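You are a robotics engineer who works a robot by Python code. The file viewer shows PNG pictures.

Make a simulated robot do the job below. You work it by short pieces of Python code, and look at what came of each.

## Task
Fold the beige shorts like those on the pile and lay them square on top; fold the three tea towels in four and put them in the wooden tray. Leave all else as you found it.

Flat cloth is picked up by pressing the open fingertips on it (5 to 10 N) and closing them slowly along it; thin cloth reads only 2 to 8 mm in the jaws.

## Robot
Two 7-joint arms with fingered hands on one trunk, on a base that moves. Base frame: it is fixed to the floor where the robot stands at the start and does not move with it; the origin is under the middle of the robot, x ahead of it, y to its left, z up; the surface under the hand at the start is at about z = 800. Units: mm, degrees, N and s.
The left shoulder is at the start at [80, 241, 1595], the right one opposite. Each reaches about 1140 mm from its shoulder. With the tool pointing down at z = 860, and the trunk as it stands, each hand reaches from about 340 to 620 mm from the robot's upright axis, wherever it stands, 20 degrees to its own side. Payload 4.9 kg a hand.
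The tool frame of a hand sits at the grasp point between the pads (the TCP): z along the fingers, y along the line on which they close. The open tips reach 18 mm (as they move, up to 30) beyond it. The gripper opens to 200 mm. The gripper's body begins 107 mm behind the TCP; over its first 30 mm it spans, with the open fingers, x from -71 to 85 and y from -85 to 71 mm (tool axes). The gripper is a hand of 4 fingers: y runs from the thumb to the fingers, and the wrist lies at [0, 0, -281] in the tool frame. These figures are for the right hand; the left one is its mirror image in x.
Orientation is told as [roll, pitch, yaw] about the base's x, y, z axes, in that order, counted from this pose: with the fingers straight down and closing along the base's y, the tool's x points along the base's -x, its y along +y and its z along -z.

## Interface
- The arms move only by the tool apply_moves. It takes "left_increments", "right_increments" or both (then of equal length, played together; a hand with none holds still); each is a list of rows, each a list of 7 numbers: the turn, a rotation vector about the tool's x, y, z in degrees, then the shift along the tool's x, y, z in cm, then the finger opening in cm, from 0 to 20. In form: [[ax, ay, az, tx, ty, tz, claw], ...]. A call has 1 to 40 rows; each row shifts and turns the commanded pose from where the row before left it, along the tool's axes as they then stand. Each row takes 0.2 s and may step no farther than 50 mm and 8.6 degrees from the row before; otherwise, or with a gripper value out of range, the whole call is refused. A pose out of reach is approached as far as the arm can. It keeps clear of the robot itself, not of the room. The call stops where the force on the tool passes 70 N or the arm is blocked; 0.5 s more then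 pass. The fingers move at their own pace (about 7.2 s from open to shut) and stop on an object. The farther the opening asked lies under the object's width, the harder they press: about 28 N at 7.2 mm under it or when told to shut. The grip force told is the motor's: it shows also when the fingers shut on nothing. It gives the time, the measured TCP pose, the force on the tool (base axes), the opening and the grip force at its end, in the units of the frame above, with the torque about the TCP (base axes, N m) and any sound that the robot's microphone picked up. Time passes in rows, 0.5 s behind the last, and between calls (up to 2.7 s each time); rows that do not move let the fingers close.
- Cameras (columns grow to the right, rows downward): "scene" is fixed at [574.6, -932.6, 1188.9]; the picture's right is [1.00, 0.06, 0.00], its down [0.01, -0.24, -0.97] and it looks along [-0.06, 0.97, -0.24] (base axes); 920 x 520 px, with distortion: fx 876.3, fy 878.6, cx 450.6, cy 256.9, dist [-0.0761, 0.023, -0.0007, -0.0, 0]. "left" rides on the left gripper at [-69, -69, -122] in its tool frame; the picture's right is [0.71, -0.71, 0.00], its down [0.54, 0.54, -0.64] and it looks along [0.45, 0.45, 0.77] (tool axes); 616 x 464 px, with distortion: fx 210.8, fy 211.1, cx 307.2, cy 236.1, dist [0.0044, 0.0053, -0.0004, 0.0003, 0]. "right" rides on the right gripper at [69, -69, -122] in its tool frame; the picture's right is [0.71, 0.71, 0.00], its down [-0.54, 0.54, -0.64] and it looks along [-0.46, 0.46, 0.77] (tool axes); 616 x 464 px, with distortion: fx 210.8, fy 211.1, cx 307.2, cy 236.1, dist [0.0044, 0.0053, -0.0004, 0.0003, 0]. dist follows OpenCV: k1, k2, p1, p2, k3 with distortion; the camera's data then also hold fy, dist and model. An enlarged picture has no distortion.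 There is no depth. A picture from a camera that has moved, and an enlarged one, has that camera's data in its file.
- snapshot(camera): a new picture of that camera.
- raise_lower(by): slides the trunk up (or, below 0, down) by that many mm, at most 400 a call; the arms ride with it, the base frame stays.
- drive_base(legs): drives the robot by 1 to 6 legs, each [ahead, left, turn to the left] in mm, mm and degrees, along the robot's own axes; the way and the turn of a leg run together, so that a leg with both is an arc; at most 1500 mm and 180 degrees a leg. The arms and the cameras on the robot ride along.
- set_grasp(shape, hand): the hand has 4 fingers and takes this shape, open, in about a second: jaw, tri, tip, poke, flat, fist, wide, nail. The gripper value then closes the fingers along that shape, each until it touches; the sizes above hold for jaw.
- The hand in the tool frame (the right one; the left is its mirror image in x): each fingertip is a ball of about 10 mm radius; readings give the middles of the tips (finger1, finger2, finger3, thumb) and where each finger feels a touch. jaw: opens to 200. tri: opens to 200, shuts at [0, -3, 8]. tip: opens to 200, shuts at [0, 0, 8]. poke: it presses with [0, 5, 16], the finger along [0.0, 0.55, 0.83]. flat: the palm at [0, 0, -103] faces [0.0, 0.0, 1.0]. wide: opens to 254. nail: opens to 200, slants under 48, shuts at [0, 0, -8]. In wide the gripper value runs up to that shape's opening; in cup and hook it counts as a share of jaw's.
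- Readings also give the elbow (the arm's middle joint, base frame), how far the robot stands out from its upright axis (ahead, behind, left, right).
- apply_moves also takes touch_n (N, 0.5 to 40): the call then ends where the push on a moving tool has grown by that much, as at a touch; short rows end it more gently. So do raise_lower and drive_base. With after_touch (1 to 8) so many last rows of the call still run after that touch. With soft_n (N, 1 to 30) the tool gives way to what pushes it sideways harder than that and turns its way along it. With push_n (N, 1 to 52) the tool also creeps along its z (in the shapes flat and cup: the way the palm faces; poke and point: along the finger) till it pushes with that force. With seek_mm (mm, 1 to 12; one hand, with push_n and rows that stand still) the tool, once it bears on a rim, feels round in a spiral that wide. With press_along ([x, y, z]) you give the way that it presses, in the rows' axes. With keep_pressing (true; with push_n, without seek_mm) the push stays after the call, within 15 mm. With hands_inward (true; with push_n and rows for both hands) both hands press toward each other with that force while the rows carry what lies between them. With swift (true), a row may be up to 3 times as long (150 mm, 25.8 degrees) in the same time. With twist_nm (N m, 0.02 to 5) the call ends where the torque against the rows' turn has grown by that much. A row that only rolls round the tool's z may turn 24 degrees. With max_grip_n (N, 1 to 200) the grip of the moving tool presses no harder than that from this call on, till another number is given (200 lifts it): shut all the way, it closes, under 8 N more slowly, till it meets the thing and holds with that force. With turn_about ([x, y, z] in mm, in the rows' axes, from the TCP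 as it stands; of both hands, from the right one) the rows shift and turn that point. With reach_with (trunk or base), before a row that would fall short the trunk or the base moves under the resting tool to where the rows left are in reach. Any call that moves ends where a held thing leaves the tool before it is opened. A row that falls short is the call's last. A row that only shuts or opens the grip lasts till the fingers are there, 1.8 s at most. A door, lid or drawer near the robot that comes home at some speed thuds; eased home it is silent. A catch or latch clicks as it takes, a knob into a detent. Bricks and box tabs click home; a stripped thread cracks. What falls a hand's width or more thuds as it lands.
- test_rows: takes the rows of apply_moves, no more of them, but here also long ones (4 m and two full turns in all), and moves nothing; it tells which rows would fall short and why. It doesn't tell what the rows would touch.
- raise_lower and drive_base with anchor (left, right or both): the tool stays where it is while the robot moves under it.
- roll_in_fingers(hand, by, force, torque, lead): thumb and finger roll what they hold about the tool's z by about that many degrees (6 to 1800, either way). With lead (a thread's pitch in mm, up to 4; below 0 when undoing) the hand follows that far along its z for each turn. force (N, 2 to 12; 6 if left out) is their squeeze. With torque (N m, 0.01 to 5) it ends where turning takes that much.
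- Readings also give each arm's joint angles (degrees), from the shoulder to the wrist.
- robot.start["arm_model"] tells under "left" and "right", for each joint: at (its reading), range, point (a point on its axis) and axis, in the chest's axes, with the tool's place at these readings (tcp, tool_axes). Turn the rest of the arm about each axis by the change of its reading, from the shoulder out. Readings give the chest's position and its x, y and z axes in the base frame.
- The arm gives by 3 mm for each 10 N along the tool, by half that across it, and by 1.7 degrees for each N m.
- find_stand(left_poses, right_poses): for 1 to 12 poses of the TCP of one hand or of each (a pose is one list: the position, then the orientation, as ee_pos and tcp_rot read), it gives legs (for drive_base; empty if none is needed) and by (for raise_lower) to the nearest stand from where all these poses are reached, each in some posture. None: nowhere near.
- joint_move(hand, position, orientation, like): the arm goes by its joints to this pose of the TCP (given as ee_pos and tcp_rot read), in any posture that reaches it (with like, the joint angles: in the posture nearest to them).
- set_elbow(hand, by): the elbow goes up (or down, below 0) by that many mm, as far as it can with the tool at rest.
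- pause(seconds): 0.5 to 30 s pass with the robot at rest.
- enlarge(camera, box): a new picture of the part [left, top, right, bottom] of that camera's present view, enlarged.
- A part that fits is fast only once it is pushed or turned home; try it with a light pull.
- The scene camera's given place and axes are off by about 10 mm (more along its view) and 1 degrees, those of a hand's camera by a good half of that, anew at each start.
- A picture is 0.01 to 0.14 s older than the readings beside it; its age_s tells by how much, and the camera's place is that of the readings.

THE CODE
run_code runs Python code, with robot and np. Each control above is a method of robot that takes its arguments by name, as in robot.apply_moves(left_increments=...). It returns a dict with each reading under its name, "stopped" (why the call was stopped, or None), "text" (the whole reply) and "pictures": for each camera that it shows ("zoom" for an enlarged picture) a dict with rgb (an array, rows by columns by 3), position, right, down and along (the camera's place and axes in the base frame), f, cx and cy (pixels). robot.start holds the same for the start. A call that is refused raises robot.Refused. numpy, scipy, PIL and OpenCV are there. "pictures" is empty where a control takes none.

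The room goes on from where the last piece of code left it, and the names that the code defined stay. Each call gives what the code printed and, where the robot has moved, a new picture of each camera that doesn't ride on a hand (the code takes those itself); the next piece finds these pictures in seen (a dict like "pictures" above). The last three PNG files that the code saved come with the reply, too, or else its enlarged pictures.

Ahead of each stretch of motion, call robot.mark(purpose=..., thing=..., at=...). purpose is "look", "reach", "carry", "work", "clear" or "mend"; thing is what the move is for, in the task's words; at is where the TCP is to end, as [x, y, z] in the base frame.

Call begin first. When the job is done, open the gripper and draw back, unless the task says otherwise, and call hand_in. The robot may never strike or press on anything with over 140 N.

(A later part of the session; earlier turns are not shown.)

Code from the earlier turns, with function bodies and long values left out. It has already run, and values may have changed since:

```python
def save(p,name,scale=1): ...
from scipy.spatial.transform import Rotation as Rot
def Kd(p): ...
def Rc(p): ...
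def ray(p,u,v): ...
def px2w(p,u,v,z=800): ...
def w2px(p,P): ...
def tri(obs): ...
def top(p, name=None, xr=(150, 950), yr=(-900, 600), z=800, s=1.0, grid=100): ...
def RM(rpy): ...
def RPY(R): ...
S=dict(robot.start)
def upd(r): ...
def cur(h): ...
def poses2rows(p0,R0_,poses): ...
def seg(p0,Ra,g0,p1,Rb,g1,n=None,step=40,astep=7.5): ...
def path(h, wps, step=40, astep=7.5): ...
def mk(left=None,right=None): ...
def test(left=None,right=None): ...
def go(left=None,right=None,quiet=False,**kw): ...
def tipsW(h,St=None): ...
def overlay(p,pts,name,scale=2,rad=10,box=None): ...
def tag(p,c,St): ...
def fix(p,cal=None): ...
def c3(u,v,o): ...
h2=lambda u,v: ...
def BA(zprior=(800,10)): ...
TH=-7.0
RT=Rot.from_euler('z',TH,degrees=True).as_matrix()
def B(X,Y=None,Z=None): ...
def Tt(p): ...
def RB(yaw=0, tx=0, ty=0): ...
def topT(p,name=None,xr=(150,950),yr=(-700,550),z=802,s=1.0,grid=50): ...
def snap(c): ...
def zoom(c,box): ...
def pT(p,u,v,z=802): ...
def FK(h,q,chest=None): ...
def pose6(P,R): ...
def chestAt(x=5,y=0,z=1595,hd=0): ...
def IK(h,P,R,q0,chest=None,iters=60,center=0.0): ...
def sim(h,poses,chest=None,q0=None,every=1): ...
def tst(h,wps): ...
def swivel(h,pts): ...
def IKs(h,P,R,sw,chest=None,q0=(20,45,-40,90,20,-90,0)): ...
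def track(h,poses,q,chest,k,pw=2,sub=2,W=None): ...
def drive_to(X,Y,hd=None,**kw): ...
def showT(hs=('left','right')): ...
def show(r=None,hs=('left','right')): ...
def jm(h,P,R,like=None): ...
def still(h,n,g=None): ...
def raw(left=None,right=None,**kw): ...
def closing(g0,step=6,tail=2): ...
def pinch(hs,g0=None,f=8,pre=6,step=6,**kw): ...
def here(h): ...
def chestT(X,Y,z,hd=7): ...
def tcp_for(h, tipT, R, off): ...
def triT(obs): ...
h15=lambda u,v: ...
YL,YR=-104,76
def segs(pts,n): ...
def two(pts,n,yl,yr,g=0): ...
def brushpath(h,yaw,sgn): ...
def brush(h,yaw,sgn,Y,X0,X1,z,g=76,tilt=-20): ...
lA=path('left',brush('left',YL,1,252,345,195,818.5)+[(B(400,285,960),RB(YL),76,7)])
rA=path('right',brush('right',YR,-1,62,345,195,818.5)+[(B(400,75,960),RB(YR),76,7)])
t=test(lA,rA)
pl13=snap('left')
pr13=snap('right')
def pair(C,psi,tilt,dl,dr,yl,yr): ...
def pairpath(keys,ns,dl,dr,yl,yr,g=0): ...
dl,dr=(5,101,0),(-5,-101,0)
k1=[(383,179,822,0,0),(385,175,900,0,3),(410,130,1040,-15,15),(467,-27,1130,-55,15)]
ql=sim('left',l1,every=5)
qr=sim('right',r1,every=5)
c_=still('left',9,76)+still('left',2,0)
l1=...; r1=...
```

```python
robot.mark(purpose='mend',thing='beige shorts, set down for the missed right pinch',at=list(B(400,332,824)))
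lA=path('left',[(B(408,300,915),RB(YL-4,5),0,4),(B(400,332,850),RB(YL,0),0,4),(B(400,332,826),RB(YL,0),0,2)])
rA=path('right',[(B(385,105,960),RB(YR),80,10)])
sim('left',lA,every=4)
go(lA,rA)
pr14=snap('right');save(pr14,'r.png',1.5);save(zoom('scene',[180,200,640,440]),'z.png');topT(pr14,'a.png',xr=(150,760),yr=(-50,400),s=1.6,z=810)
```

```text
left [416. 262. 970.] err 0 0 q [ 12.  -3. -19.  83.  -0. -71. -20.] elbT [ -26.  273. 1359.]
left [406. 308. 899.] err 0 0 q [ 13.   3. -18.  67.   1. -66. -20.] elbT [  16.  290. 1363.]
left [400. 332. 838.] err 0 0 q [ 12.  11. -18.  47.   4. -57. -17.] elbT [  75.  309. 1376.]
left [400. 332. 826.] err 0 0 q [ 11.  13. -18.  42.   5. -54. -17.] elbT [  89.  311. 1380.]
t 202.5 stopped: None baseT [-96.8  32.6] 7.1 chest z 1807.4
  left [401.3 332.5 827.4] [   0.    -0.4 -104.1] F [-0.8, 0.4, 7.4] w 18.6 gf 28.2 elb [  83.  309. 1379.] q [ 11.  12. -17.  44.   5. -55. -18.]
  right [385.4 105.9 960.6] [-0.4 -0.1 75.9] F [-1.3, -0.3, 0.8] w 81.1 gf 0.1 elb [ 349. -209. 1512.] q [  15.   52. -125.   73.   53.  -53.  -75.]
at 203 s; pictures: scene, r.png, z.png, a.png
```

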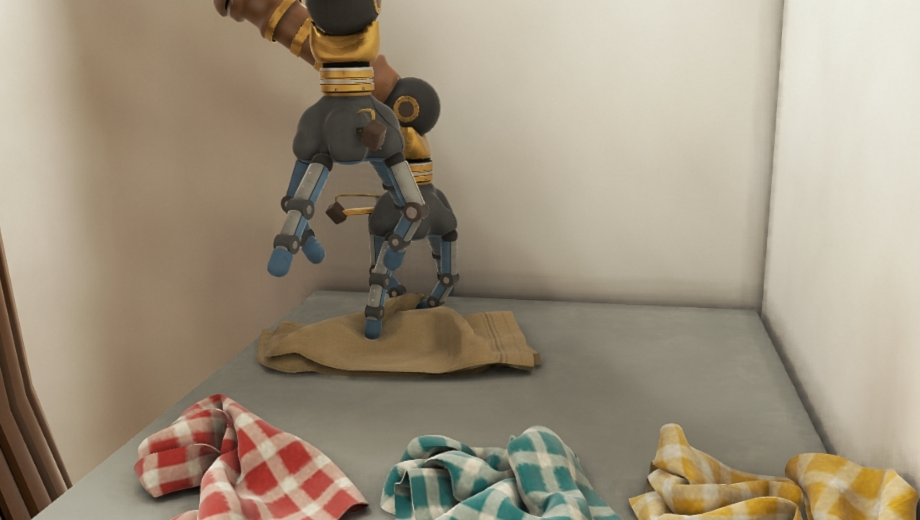

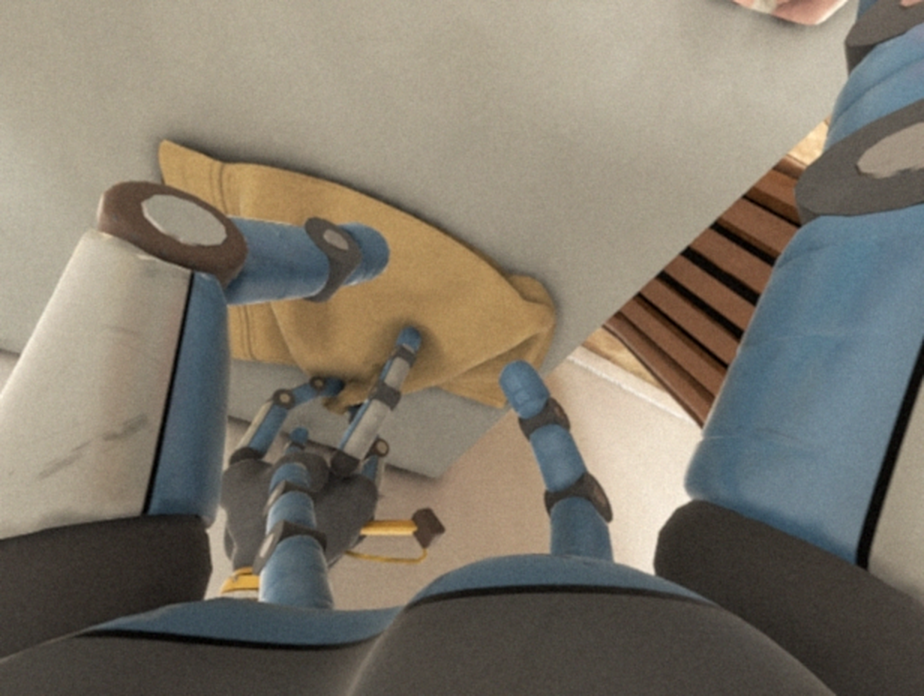

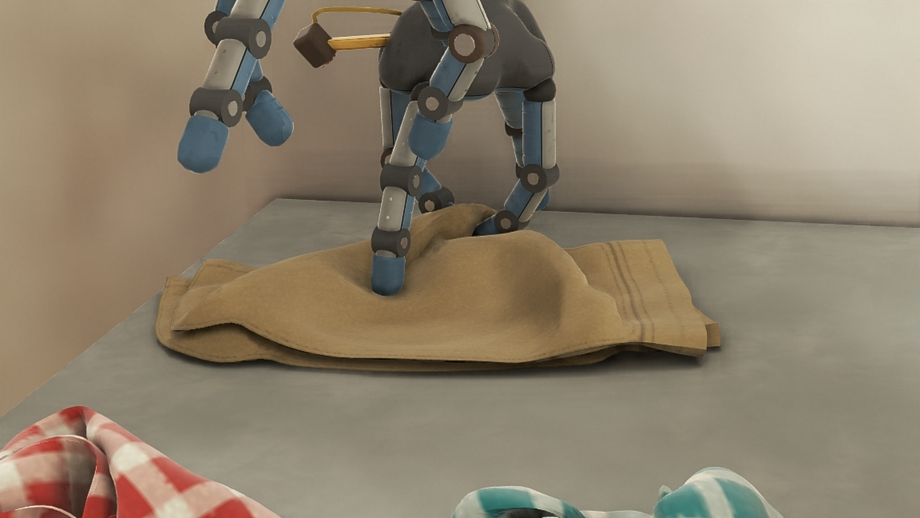

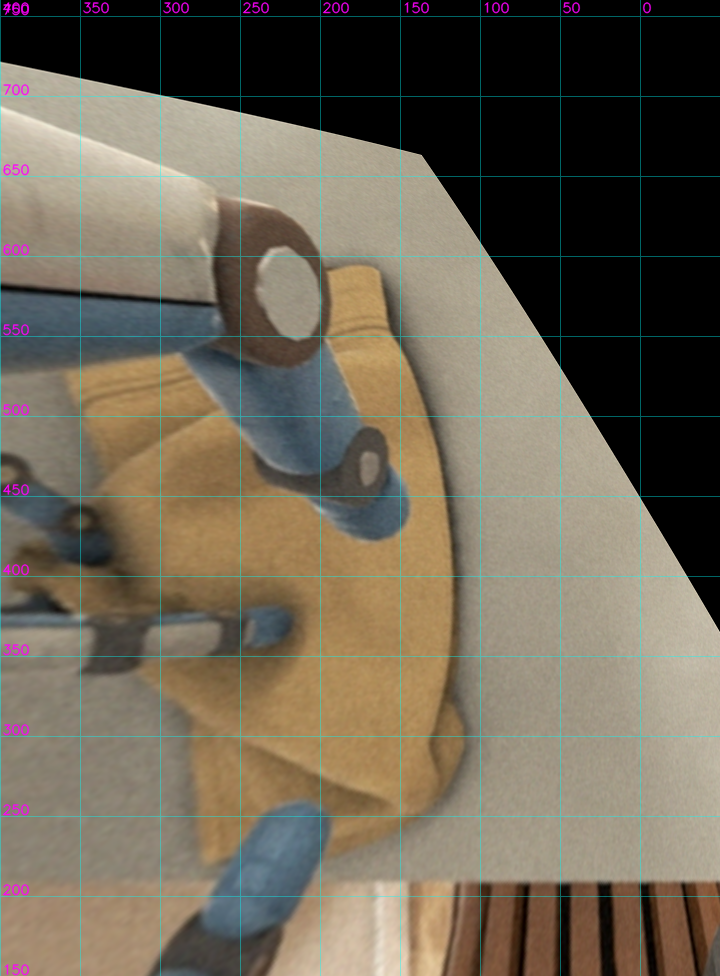

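```python
robot.mark(purpose='mend',thing='beige shorts, pinch the side seam at the fold line',at=list(B(356,148,822)))
lA=path('left',[(B(401,333,845),RB(-94),0,3),(None,None,0,4)])
rA=path('right',[(B(360,125,930),RB(90),80,3),(B(356,148,838),RB(90),80,4)])
t=test(lA,rA)
if 'every row' in t['text']:
    go(lA,rA)
    r=raw(None,still('right',10,80),push_n=10)
    save(snap('right'),'r0.png',1.5)
    r=raw(None,still('right',2,80)+still('right',2,0),push_n=10);print(S['right_fingertips'])
save(snap('right'),'r.png',1.5);save(zoom('scene',[220,240,580,420]),'z.png')
```

```text
every row is in reach
left fingertips at the last pose, as now bent (base frame): [[415.0, 168.0, 838.0], [450.0, 278.0, 840.0], [460.0, 394.0, 839.0], [429.0, 283.0, 840.0]]
right fingertips at the last pose, as now bent (base frame): [[353.0, -43.0, 851.0], [322.0, 108.0, 830.0], [389.0, 247.0, 852.0], [421.0, 96.0, 830.0]]
t 205.5 stopped: None baseT [-96.8  32.6] 7.1 chest z 1806.6
  left [399.4 332.8 843.5] [  0.2   0.5 -93.8] F [1.2, 0.1, 0.4] w 16.5 gf 12.8 elb [  62.  304. 1372.] q [ 11.   9. -16.  51.   2. -59.  -8.]
  right [355.6 147.8 837. ] [ 0.1  0.1 90.1] F [-1.1, 1.0, 0.7] w 81.0 gf 0.1 elb [ 259.  -86. 1450.] q [  -9.   39. -114.   37.   66.  -39. -103.]
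t 208.0 stopped: None baseT [-96.8  32.6] 7.1 chest z 1806.6
  right [356.6 148.5 822.5] [ 0.2 -0.1 90.1] F [-1.7, 0.5, 10.3] w 80.0 gf 0.0 elb [ 236.  -64. 1442.] q [ -15.   37. -109.   28.   71.  -37. -110.]
t 212.2 stopped: None baseT [-96.8  32.6] 7.1 chest z 1806.6
  right [357.1 149.1 820.7] [ 0.  -0.4 89.9] F [0.0, 1.8, 8.1] w 16.1 gf 27.6 elb [ 233.  -62. 1441.] q [ -16.   37. -109.   27.   71.  -36. -111.]
[[129.6, -0.6, -1.3], [1.0, 14.5, 5.5], [-134.4, -0.5, -3.9], [0.6, -10.0, 7.1]]
at 213 s; pictures: scene, r0.png, r.png, z.png
```

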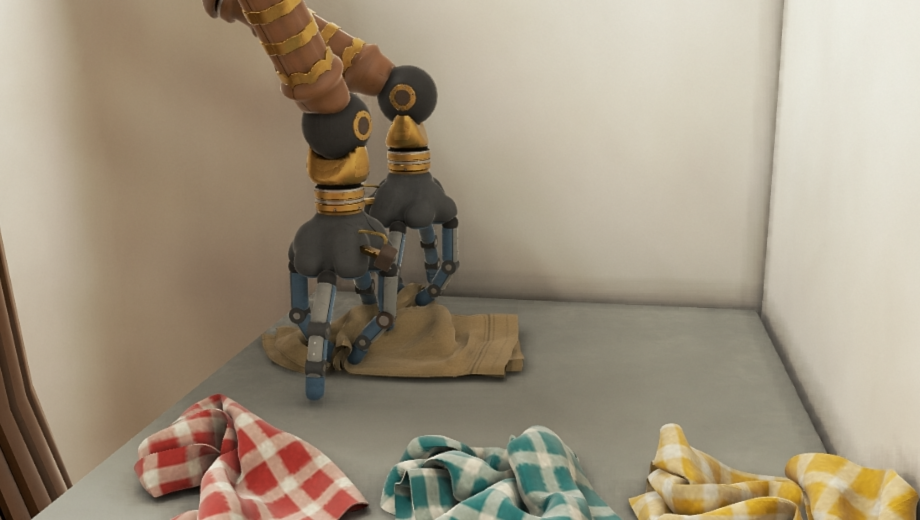

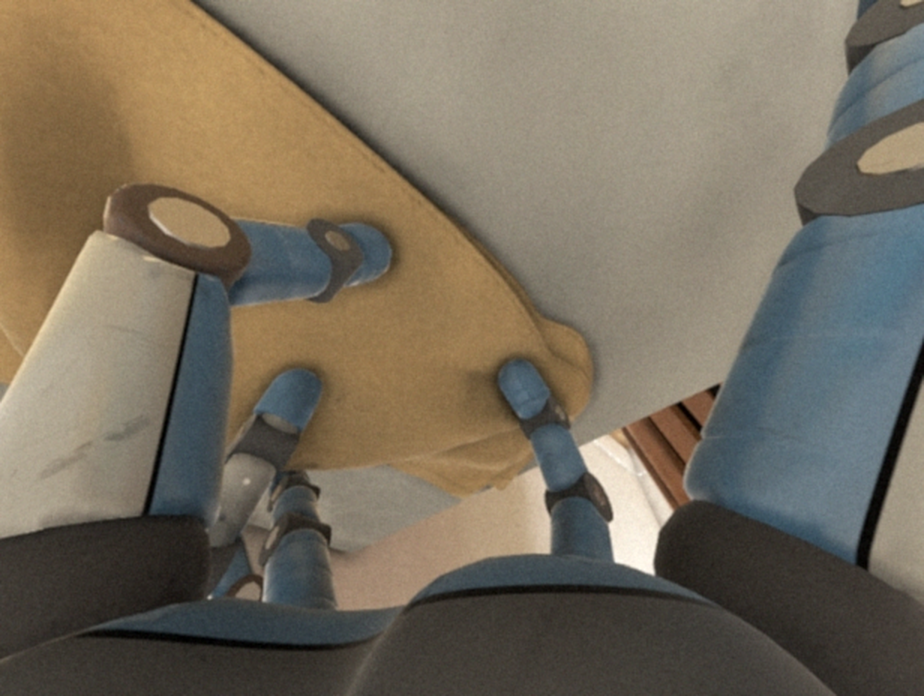

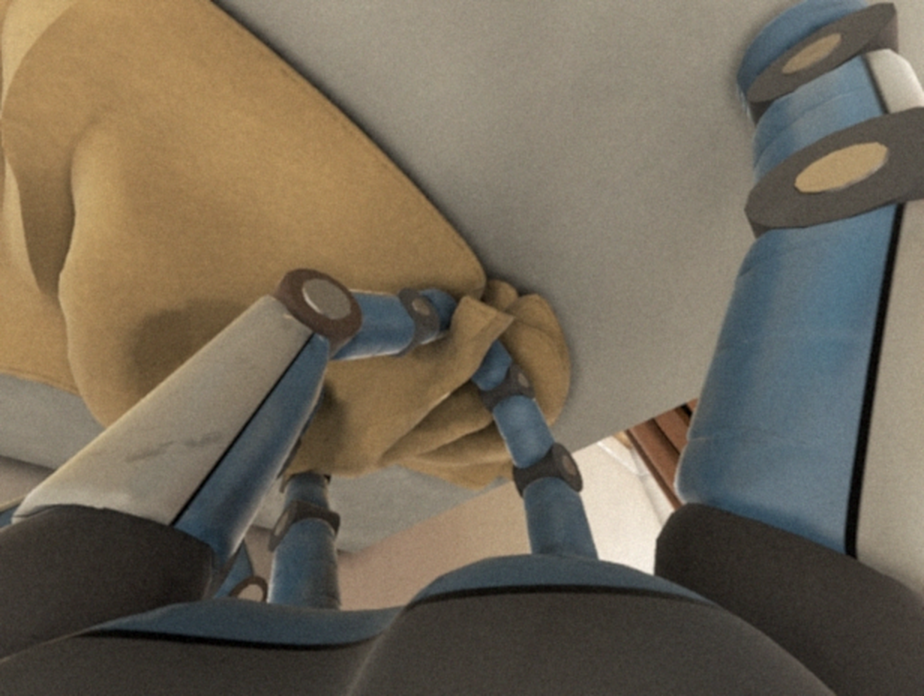

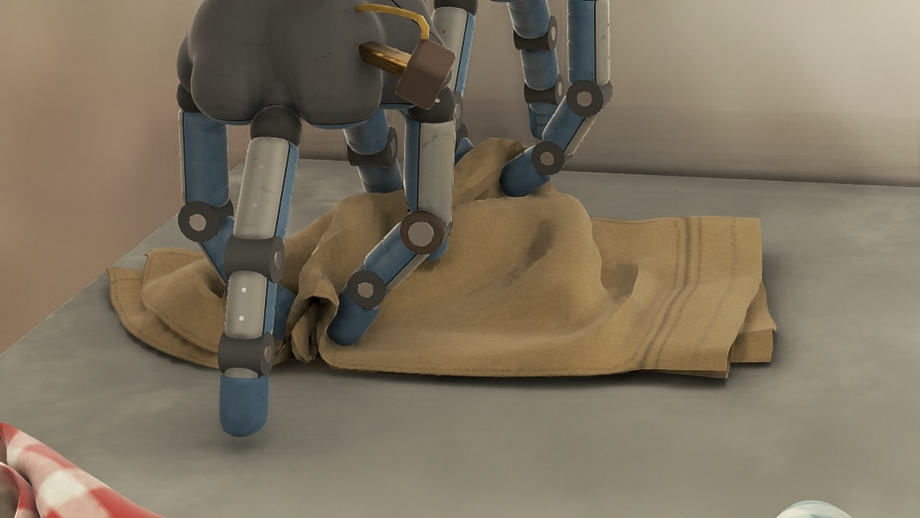

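```python
showT()
robot.mark(purpose='carry',thing='beige shorts, to the pile',at=list(B(316,-422,850)))
dl,dr=(0,100,0),(0,-100,0);yl,yr=-77,103
La,Ra=pair((380,235,895),-14,2,dl,dr,yl,yr)
l1=path('left',[(*La,0,4)]);r1=path('right',[(*Ra,0,4)])
l2,r2=pairpath([(380,235,895,-14,2),(410,180,1040,-20,10),(430,150,1100,-25,12)],[6,3],dl,dr,yl,yr)
l1+=l2;r1+=r2
sim('left',l1,every=6);sim('right',r1,every=6)
go(l1,r1)
save(snap('left'),'l.png',1.5);save(snap('right'),'r.png',1.5);save(zoom('scene',[230,60,640,400]),'z.png')
```

```text
t 212.2 stopped: None baseT [-96.8  32.6] 7.1 chest z 1806.6
  left [399.4 332.4 843.5] [  0.2   0.5 -93.8] F [0.1, -0.9, -0.1] w 16.5 gf 12.6 elb [  61.  304. 1372.] q [ 11.   9. -16.  50.   2. -59.  -8.]
  right [357.1 149.1 820.7] [ 0.  -0.4 89.9] F [0.0, 1.8, 8.1] w 16.1 gf 27.6 elb [ 233.  -62. 1441.] q [ -16.   37. -109.   27.   71.  -36. -111.]
left [401. 332. 856.] err 0 0 q [ 11.   8. -15.  53.   2. -61.  -7.] elbT [  55.  304. 1370.]
left [424. 303. 967.] err 0 0 q [ 12.   1. -15.  79.   2. -74.  -8.] elbT [  -2.  286. 1360.]
left [ 472.  241. 1100.] err 0 0 q [  9.   2. -18.  96.   5. -87.  -9.] elbT [   5.  283. 1360.]
right [357. 146. 839.] err 0 0 q [  -9.   39. -114.   38.   65.  -39. -102.] elbT [ 261.  -88. 1450.]
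right [366. 112. 967.] err 0 0 q [  12.   53. -128.   78.   46.  -56.  -73.] elbT [ 353. -194. 1517.]
right [ 388.   59. 1100.] err 0 0 q [  23.   63. -128.  102.   42.  -71.  -59.] elbT [ 394. -269. 1585.]
t 216.5 stopped: None baseT [-96.8  32.6] 7.1 chest z 1806.4
  left [ 473.8  240.6 1100. ] [  11.4   -2.8 -102.5] F [-0.8, -2.1, -0.3] w 12.8 gf 12.3 elb [   3.  280. 1360.] q [  8.   1. -18.  97.   5. -87. -10.]
  right [ 387.8   60.  1100.7] [-11.8   3.3  77.9] F [-0.5, 1.7, -0.2] w 15.3 gf 28.1 elb [ 404. -257. 1597.] q [  20.   66. -130.  102.   44.  -70.  -57.]
at 217 s; pictures: scene, l.png, r.png, z.png
```

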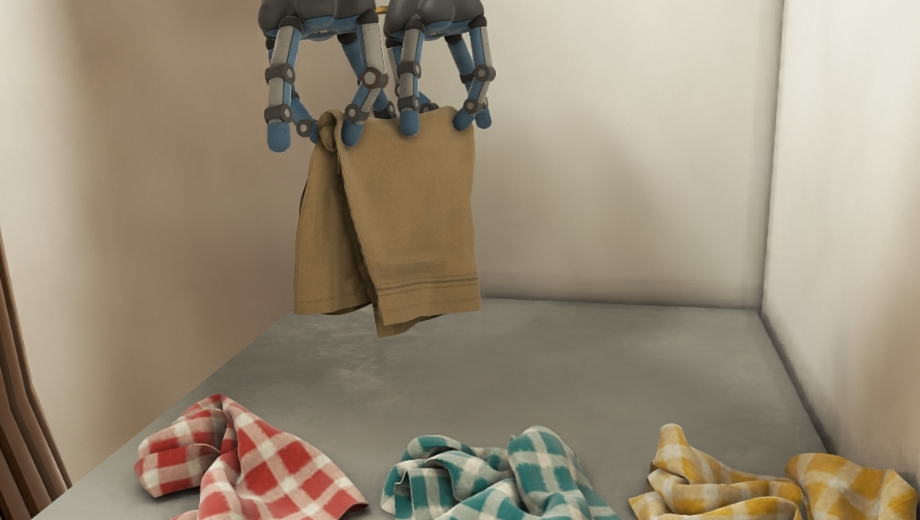

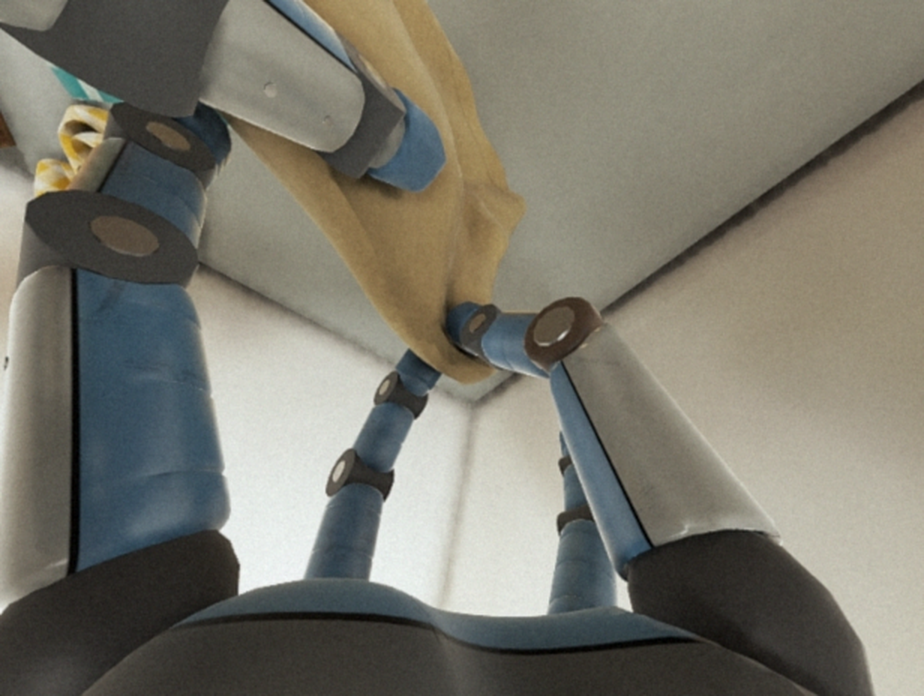

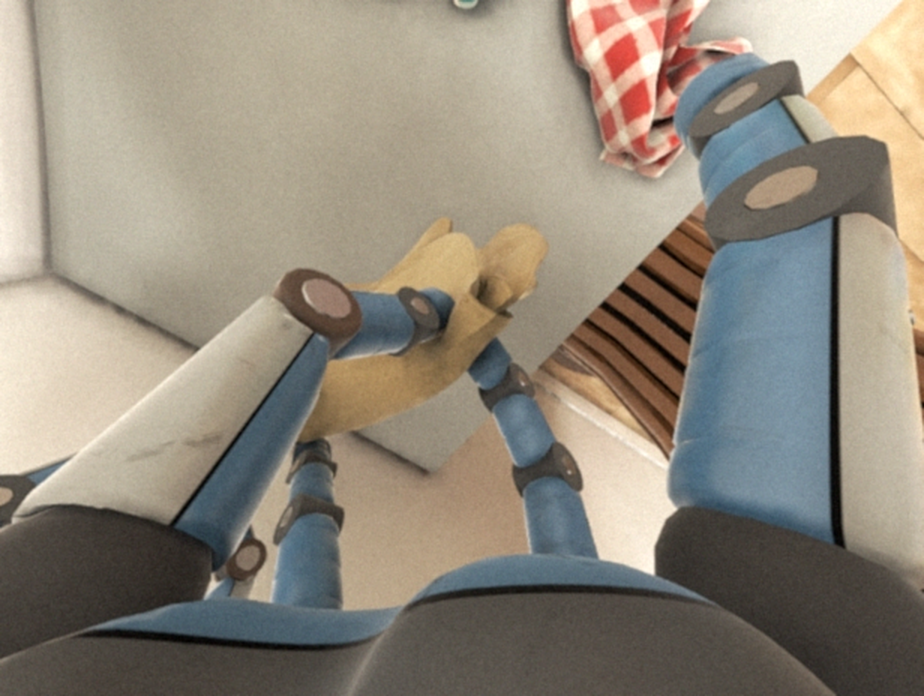

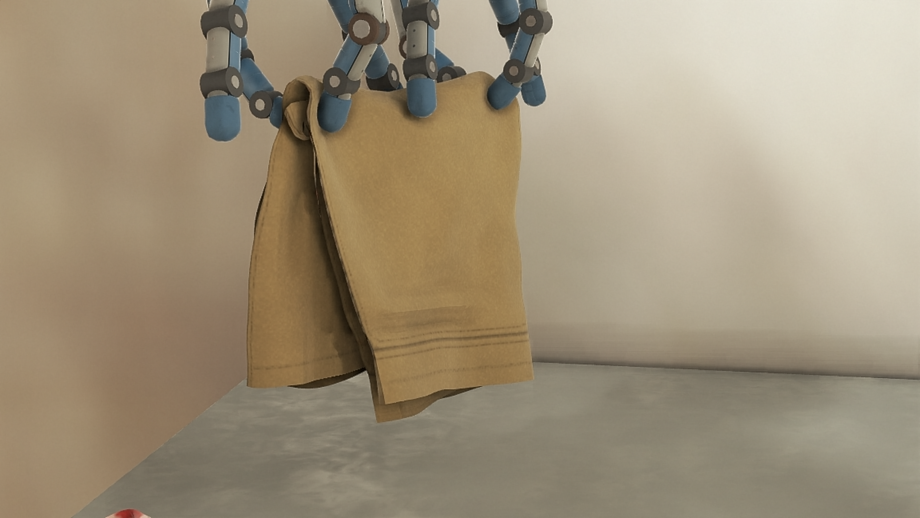

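```python
ps4=snap('scene');f=fix(ps4)
Lp,Rp=here('left'),here('right');u_=(Lp-Rp);u_[2]=0;u_/=np.linalg.norm(u_);n_=np.array([u_[1],-u_[0],0])
def onplane(uv,off=0):
    r=Tt(ray(f,*uv));o=Tt(f['position']);t=((Rp+n_*off-o)@n_)/(r@n_);X=o+t*r;return round((X-Rp)@u_),round(X[2]-Rp[2])
for k,uv,off in[('waist outer near',(383,325),10),('waist inner near',(379,337),0),('waist far',(482,311),10),('hem near',(295,314),-30),('crest near',(332,111),0),('crest far',(450,107),0),('edge far',(475,140),0)]: print(k,onplane(uv,off))
dl,dr=(0,98,0),(0,-98,0)
k1=[(431,150,1100,-25,12),(467,-27,1140,-58,12)]
l1,r1=pairpath(k1,[8],dl,dr,yl,yr);ql=sim('left',l1,every=8);qr=sim('right',r1,every=8)
ch=chestT(-30,-280,1807,-25)
k2=[(417,-630,1140,-90,12),(417,-660,1060,-90,12),(417,-620,1030,-90,15),(417,-450,872,-90,38),(417,-422,850,-90,42),(417,-360,930,-90,42)]
l2,r2=pairpath(k2,[4,2,8,2,3],dl,dr,yl,yr)
sim('left',l2,ch,ql,every=4);sim('right',r2,ch,qr,every=4);
```

```text
waist outer near (53, -228)
waist inner near (57, -246)
waist far (258, -263)
hem near (-47, -197)
crest near (-8, 22)
crest far (202, 13)
edge far (257, -33)
left [ 483.  213. 1105.] err 0 0 q [  7.   3. -19.  95.   6. -87. -10.] elbT [  20.  283. 1362.]
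left [ 550.   25. 1140.] err 0 0 q [ -7.  21. -28.  79.  16. -87. -17.] elbT [ 149.  262. 1403.]
right [ 388.   42. 1105.] err 0 0 q [  23.   66. -130.  103.   44.  -70.  -54.] elbT [ 402. -276. 1598.]
right [ 384.  -79. 1140.] err 0 0 q [  41.   67. -131.  113.   44.  -76.  -37.] elbT [ 364. -395. 1610.]
left [ 515. -637. 1120.] err 0 0 q [ -8.  23. -29.  73.  17. -83. -17.] elbT [ 304. -223. 1410.]
left [ 515. -640. 1045.] err 0 0 q [-10.  24. -29.  61.  18. -71. -19.] elbT [ 304. -230. 1413.]
left [ 515. -556.  971.] err 0 0 q [  1.  12. -25.  64.  24. -58. -37.] elbT [ 251. -161. 1378.]
left [ 515. -471.  892.] err 0 0 q [ 10.   8. -20.  51.  45. -46. -71.] elbT [ 234. -132. 1370.]
left [ 515. -401.  877.] err 0 0 q [ 19.   6. -15.  47.  56. -51. -92.] elbT [ 228. -112. 1367.]
left [ 515. -360.  930.] err 0 0 q [ 25.  -1. -12.  65.  47. -63. -88.] elbT [ 171. -101. 1359.]
right [ 319. -637. 1120.] err 0 0 q [  41.   67. -132.  109.   44.  -74.  -38.] elbT [ 127. -881. 1605.]
right [ 319. -640. 1045.] err 0 0 q [  38.   61. -135.   99.   40.  -70.  -39.] elbT [ 131. -851. 1563.]
right [ 319. -556.  971.] err 0 0 q [  22.   47. -131.   83.   34.  -78.  -31.] elbT [ 173. -734. 1486.]
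right [ 319. -471.  892.] err 0 0 q [ -11.   34. -112.   50.   33.  -79.  -30.] elbT [ 179. -549. 1430.]
right [ 319. -401.  877.] err 8 1 q [-52.  34. -91.  15.  45. -72. -35.] elbT [ 140. -381. 1436.]
right [ 319. -360.  930.] err 0 0 q [-43.  37. -95.  32.  42. -85. -30.] elbT [ 176. -411. 1446.]
at 220 s; pictures: none, as the robot has not moved
```

```python
k1=[(431,150,1100,-25,12),(467,-27,1175,-58,12)]
l1,r1=pairpath(k1,[8],dl,dr,yl,yr);go(l1,r1)
if S['stopped'] is None: drive_to(-30,-305,-25)
if S['stopped'] is None:
    upd(robot.raise_lower(by=-82));showT()
pl15=snap('left');pr15=snap('right');save(pl15,'l.png',1.5);save(pr15,'r.png',1.5)
```

```text
t 223.4 stopped: None baseT [-96.8  32.5] 7.1 chest z 1807.2
  left [ 549.7   24.9 1174.8] [  11.8   -2.8 -135. ] F [-2.3, -0.4, -1.2] w 11.8 gf 12.2 elb [ 147.  266. 1403.] q [ -5.  21. -30.  84.  16. -92. -16.]
  right [ 383.8  -80.2 1174.5] [-11.8   3.   44.5] F [0.4, 0.3, 0.2] w 15.3 gf 27.9 elb [ 370. -402. 1629.] q [  41.   70. -130.  117.   46.  -80.  -35.]
t 226.6 stopped: None baseT [-126.5 -307.6] -25.4 chest z 1807.2
  left [ 413.8 -661.4 1175.4] [  11.8   -2.7 -167.5] F [-1.8, 1.5, -0.8] w 10.3 gf 13.0 elb [ 205. -240. 1403.] q [ -5.  21. -30.  84.  16. -92. -15.]
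  right [ 217.9 -660.1 1174.2] [-11.6   2.9  12.1] F [1.0, -0.6, 1.1] w 15.1 gf 27.8 elb [  33. -923. 1629.] q [  41.   70. -130.  117.   46.  -79.  -35.]
t 228.2 stopped: None baseT [-126.3 -307.4] -25.4 chest z 1725.4
  left [ 414.8 -659.8 1093.5] [  11.9   -2.8 -167.5] F [-2.4, 0.6, -1.0] w 10.5 gf 12.6 elb [ 206. -239. 1321.] q [ -5.  21. -30.  84.  16. -92. -15.]
  right [ 219.  -658.8 1092.6] [-11.7   2.9  12.1] F [1.2, 1.1, -0.3] w 15.1 gf 27.8 elb [  33. -923. 1548.] q [  41.   70. -130.  117.   46.  -79.  -35.]
at 228 s; pictures: scene, l.png, r.png
```

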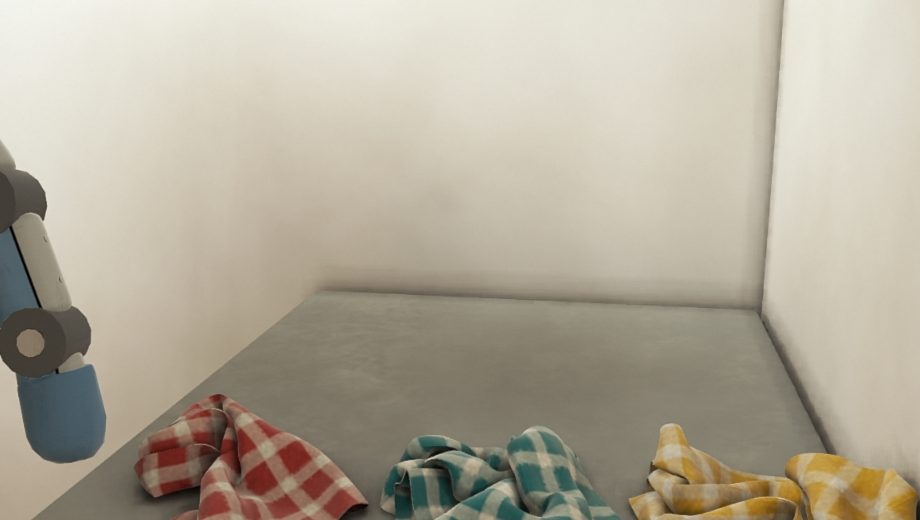

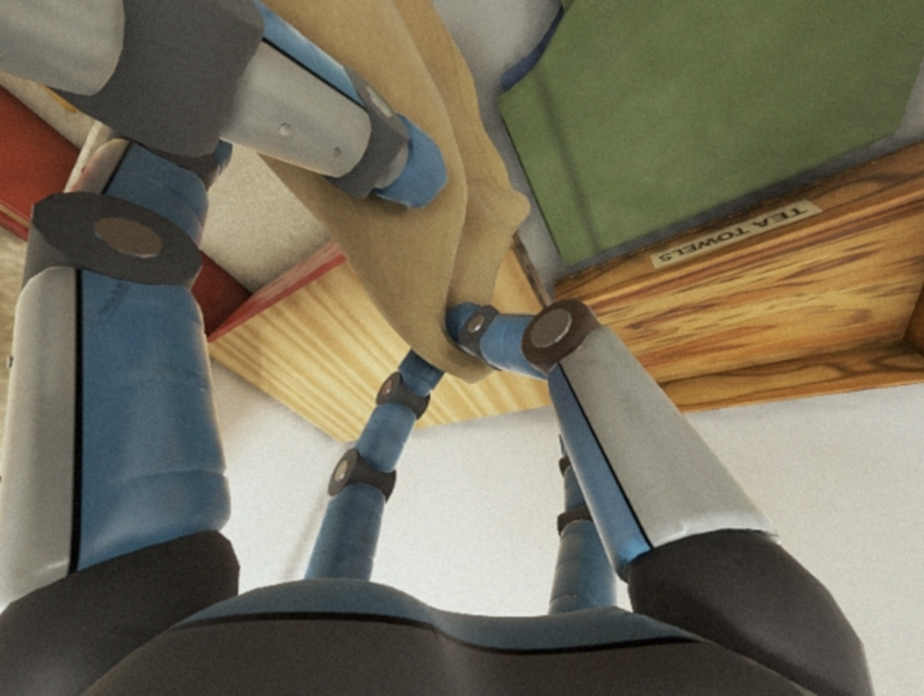

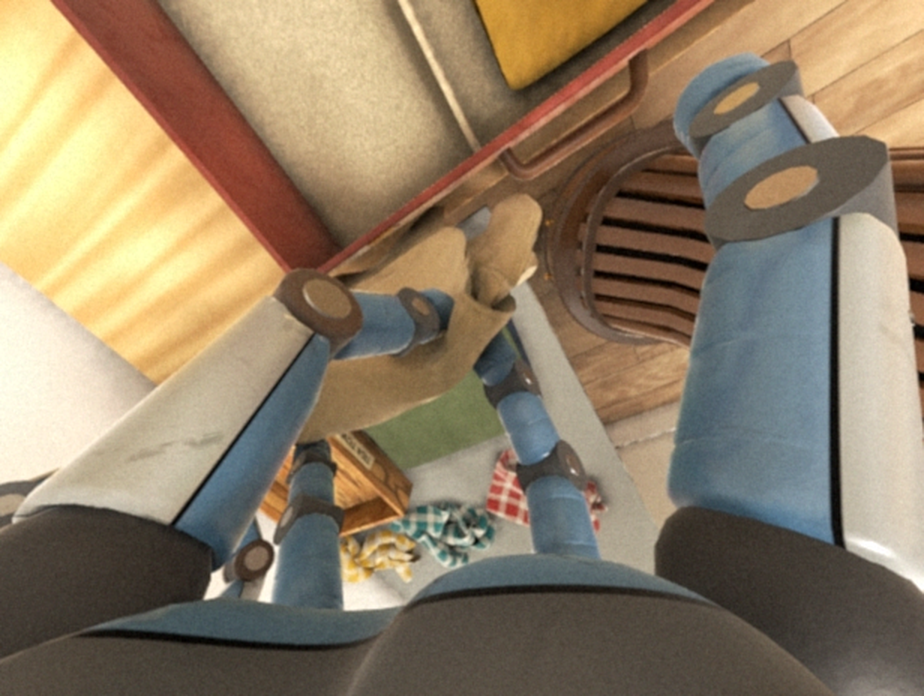

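```python
def drive_to(X,Y,hd=None,**kw):
    x,y,h=S['robot x, y, heading'];t=B(X,Y,0)
    turn=0 if hd is None else hd+TH-h
    d=Rot.from_euler('z',-h-turn/2,degrees=True).apply([t[0]-x,t[1]-y,0])
    if abs(turn)>1e-3: d=d*(np.radians(turn)/2)/np.sin(np.radians(turn)/2)
    r=upd(robot.drive_base(legs=[[float(d[0]),float(d[1]),float(turn)]],**kw));showT();return r
drive_to(-28,-303)
C=(here('left')+here('right'))/2;print(C)
k2=[(*C,-90.4,12),(417,-615,1072,-90,14),(417,-570,1025,-90,18),(417,-440,885,-90,33),(417,-408,856,-90,36)]
l2,r2=pairpath(k2,[2,2,8,3],dl,dr,yl,yr)
sim('left',l2,every=5);sim('right',r2,every=5);t=test(l2,r2)
if 'every row' in t['text'] and S['left_grip_width']>5: go(l2,r2)
pl15=snap('left');pr15=snap('right');save(pl15,'l.png',1.5);save(pr15,'r.png',1.5);topT(pr15,'a.png',xr=(180,650),yr=(-720,-280),s=2,z=840)
```

```text
t 233.0 stopped: None baseT [ -28.2 -299.6] -25.7 chest z 1725.4
  left [ 515.3 -654.5 1092.1] [  11.9   -2.9 -167.5] F [-2.4, 1.3, -0.5] w 8.8 gf 12.2 elb [ 304. -234. 1321.] q [ -5.  21. -30.  84.  16. -92. -15.]
  right [ 319.5 -653.3 1091.6] [-11.6   3.1  12.1] F [1.0, 0.3, -0.1] w 15.1 gf 27.7 elb [ 132. -918. 1547.] q [  41.   70. -130.  117.   46.  -79.  -35.]
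[ 417.4 -653.9 1091.8]
left [ 515. -635. 1082.] err 0 0 q [ -3.  19. -30.  85.  16. -90. -18.] elbT [ 297. -222. 1313.]
left [ 515. -537.  990.] err 0 0 q [  8.   4. -25.  88.  18. -77. -36.] elbT [ 209. -156. 1281.]
left [ 515. -456.  902.] err 0 0 q [ 16.  -3. -17.  80.  30. -65. -60.] elbT [ 165. -134. 1277.]
left [ 515. -408.  856.] err 0 0 q [ 20.  -3. -12.  71.  39. -62. -76.] elbT [ 166. -129. 1276.]
right [ 319. -634. 1082.] err 0 0 q [  39.   68. -130.  116.   45.  -80.  -34.] elbT [ 148. -905. 1533.]
right [ 319. -537.  990.] err 0 0 q [  21.   54. -129.  100.   39.  -88.  -25.] elbT [ 207. -784. 1443.]
right [ 319. -456.  902.] err 0 0 q [  -2.   42. -119.   75.   37.  -90.  -24.] elbT [ 219. -636. 1380.]
right [ 319. -408.  856.] err 0 0 q [ -22.   38. -108.   53.   39.  -86.  -25.] elbT [ 207. -529. 1362.]
every row is in reach
left fingertips at the last pose, as now bent (base frame): [[346.0, -479.0, 866.0], [461.0, -482.0, 860.0], [574.0, -464.0, 836.0], [459.0, -464.0, 846.0]]
right fingertips at the last pose, as now bent (base frame): [[152.0, -454.0, 867.0], [260.0, -435.0, 846.0], [394.0, -436.0, 840.0], [267.0, -455.0, 858.0]]
t 237.1 stopped: None baseT [ -28.7 -299.6] -25.7 chest z 1725.3
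  left [ 514.  -406.9  857.1] [  35.3   -7.4 -169.7] F [-1.0, -0.5, 0.7] w 7.9 gf 12.7 elb [ 161. -127. 1277.] q [ 19.  -3. -11.  72.  38. -62. -76.]
  right [ 318.2 -406.6  857.3] [-35.5   7.4  10.6] F [0.9, 0.5, 5.6] w 15.3 gf 27.8 elb [ 203. -528. 1363.] q [ -22.   38. -108.   54.   38.  -87.  -25.]
at 237 s; pictures: scene, l.png, r.png, a.png
```

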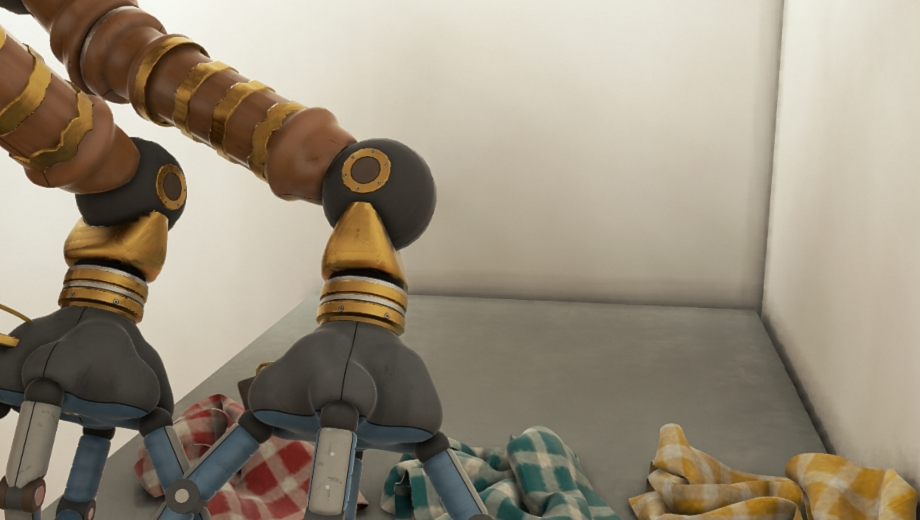

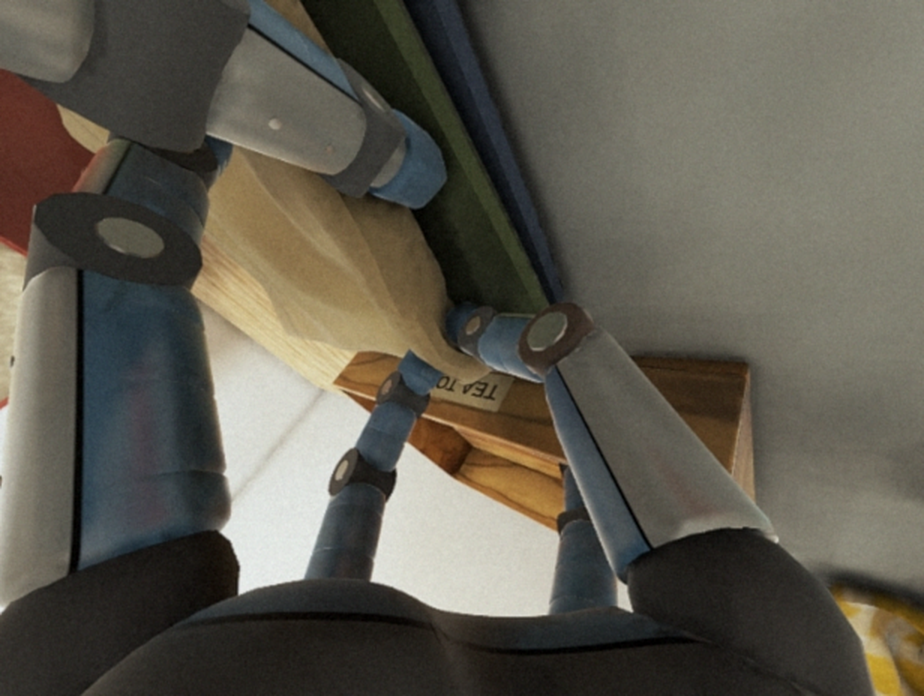

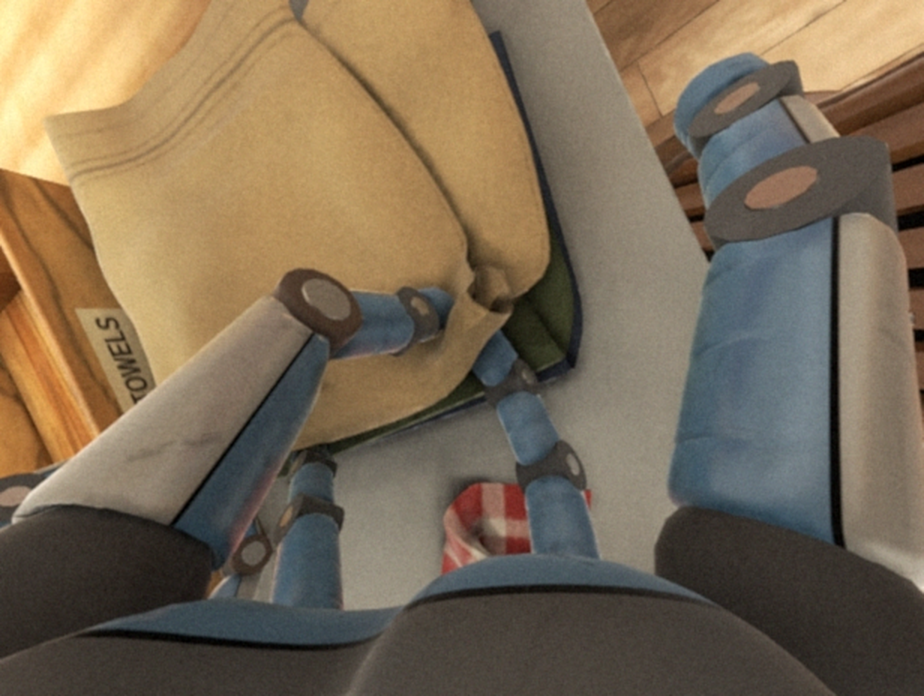

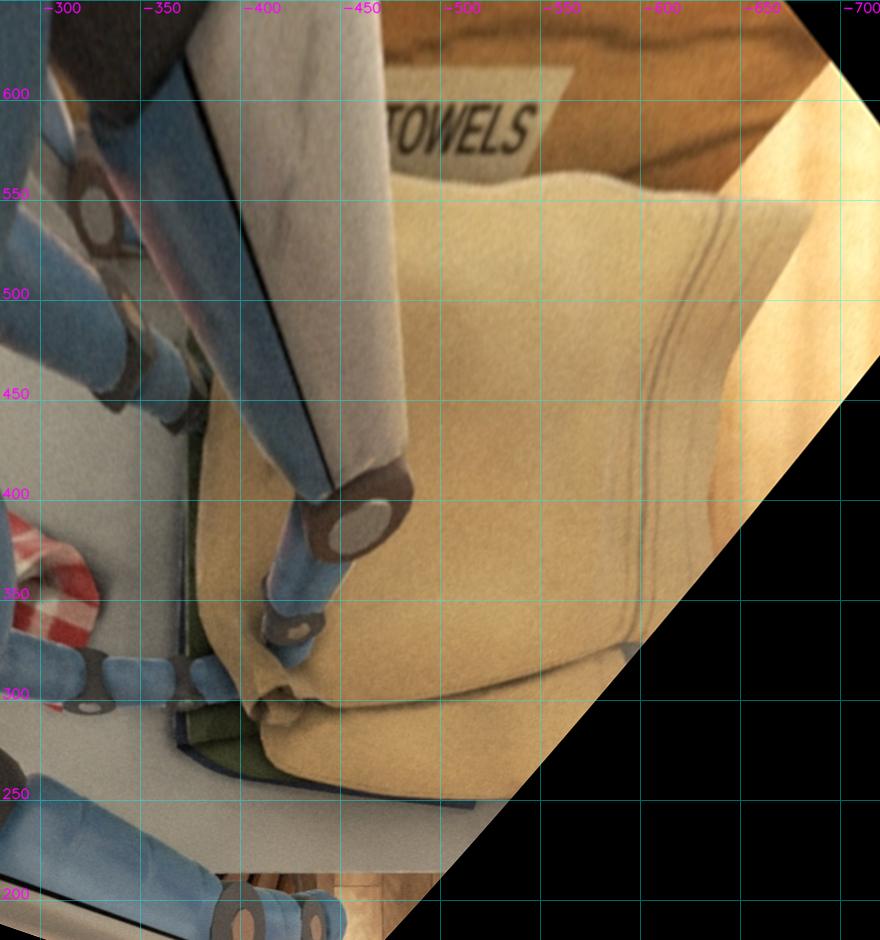

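```python
robot.mark(purpose='clear',thing='beige shorts',at=list(B(319,-290,1010)))
k3=[(416,-407,857,-90,36),(416,-402,858,-90,36)]
l3,r3=pairpath(k3,[1],dl,dr,yl,yr,0)
a,b=pairpath([(416,-402,858,-90,36),(416,-406,872,-90,36)],[7],dl,dr,yl,yr,44);l3+=a;r3+=b
a,b=pairpath([(416,-406,872,-90,36),(416,-360,938,-90,32),(416,-400,1040,-90,5)],[4,5],dl,dr,yl,yr,60);l3+=a;r3+=b
sim('left',l3,every=8);sim('right',r3,every=8)
go(l3,r3)
pl16=snap('left');pr16=snap('right');save(pr16,'r.png',1.5);topT(pr16,'a.png',xr=(180,650),yr=(-720,-280),s=2,z=845);save(pl16,'l.png',1.5)
```

```text
left [ 514. -402.  858.] err 0 0 q [ 19.  -3. -11.  71.  39. -62. -76.] elbT [ 163. -125. 1276.]
left [ 514. -394.  888.] err 0 0 q [ 19.  -5. -10.  78.  36. -67. -73.] elbT [ 146. -123. 1276.]
left [ 514. -400. 1040.] err 0 0 q [ 10.  -1. -20. 102.   4. -99. -41.] elbT [ 176. -138. 1278.]
right [ 318. -402.  858.] err 0 0 q [ -23.   38. -107.   53.   39.  -86.  -25.] elbT [ 204. -522. 1364.]
right [ 318. -394.  888.] err 0 0 q [ -18.   39. -109.   61.   39.  -91.  -24.] elbT [ 215. -546. 1371.]
right [ 318. -400. 1040.] err 0 0 q [  20.   50. -119.  106.   41.  -85.  -27.] elbT [ 194. -758. 1421.]
t 244.2 stopped: None baseT [ -28.6 -299.5] -25.7 chest z 1725.7
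  left [ 514.  -401.2 1040.1] [   5.1   -1.5 -166.7] F [0.5, -1.5, 0.2] w 60.8 gf 0.1 elb [ 176. -132. 1278.] q [-42.  -1.  32. 103.   5. -99. -40.]
  right [ 318.  -401.7 1039.3] [-4.7  1.1 13. ] F [0.4, 0.7, 0.8] w 58.6 gf 0.0 elb [ 193. -760. 1420.] q [  20.   49. -119.  107.   41.  -85.  -26.]
at 244 s; pictures: scene, r.png, a.png, l.png
```

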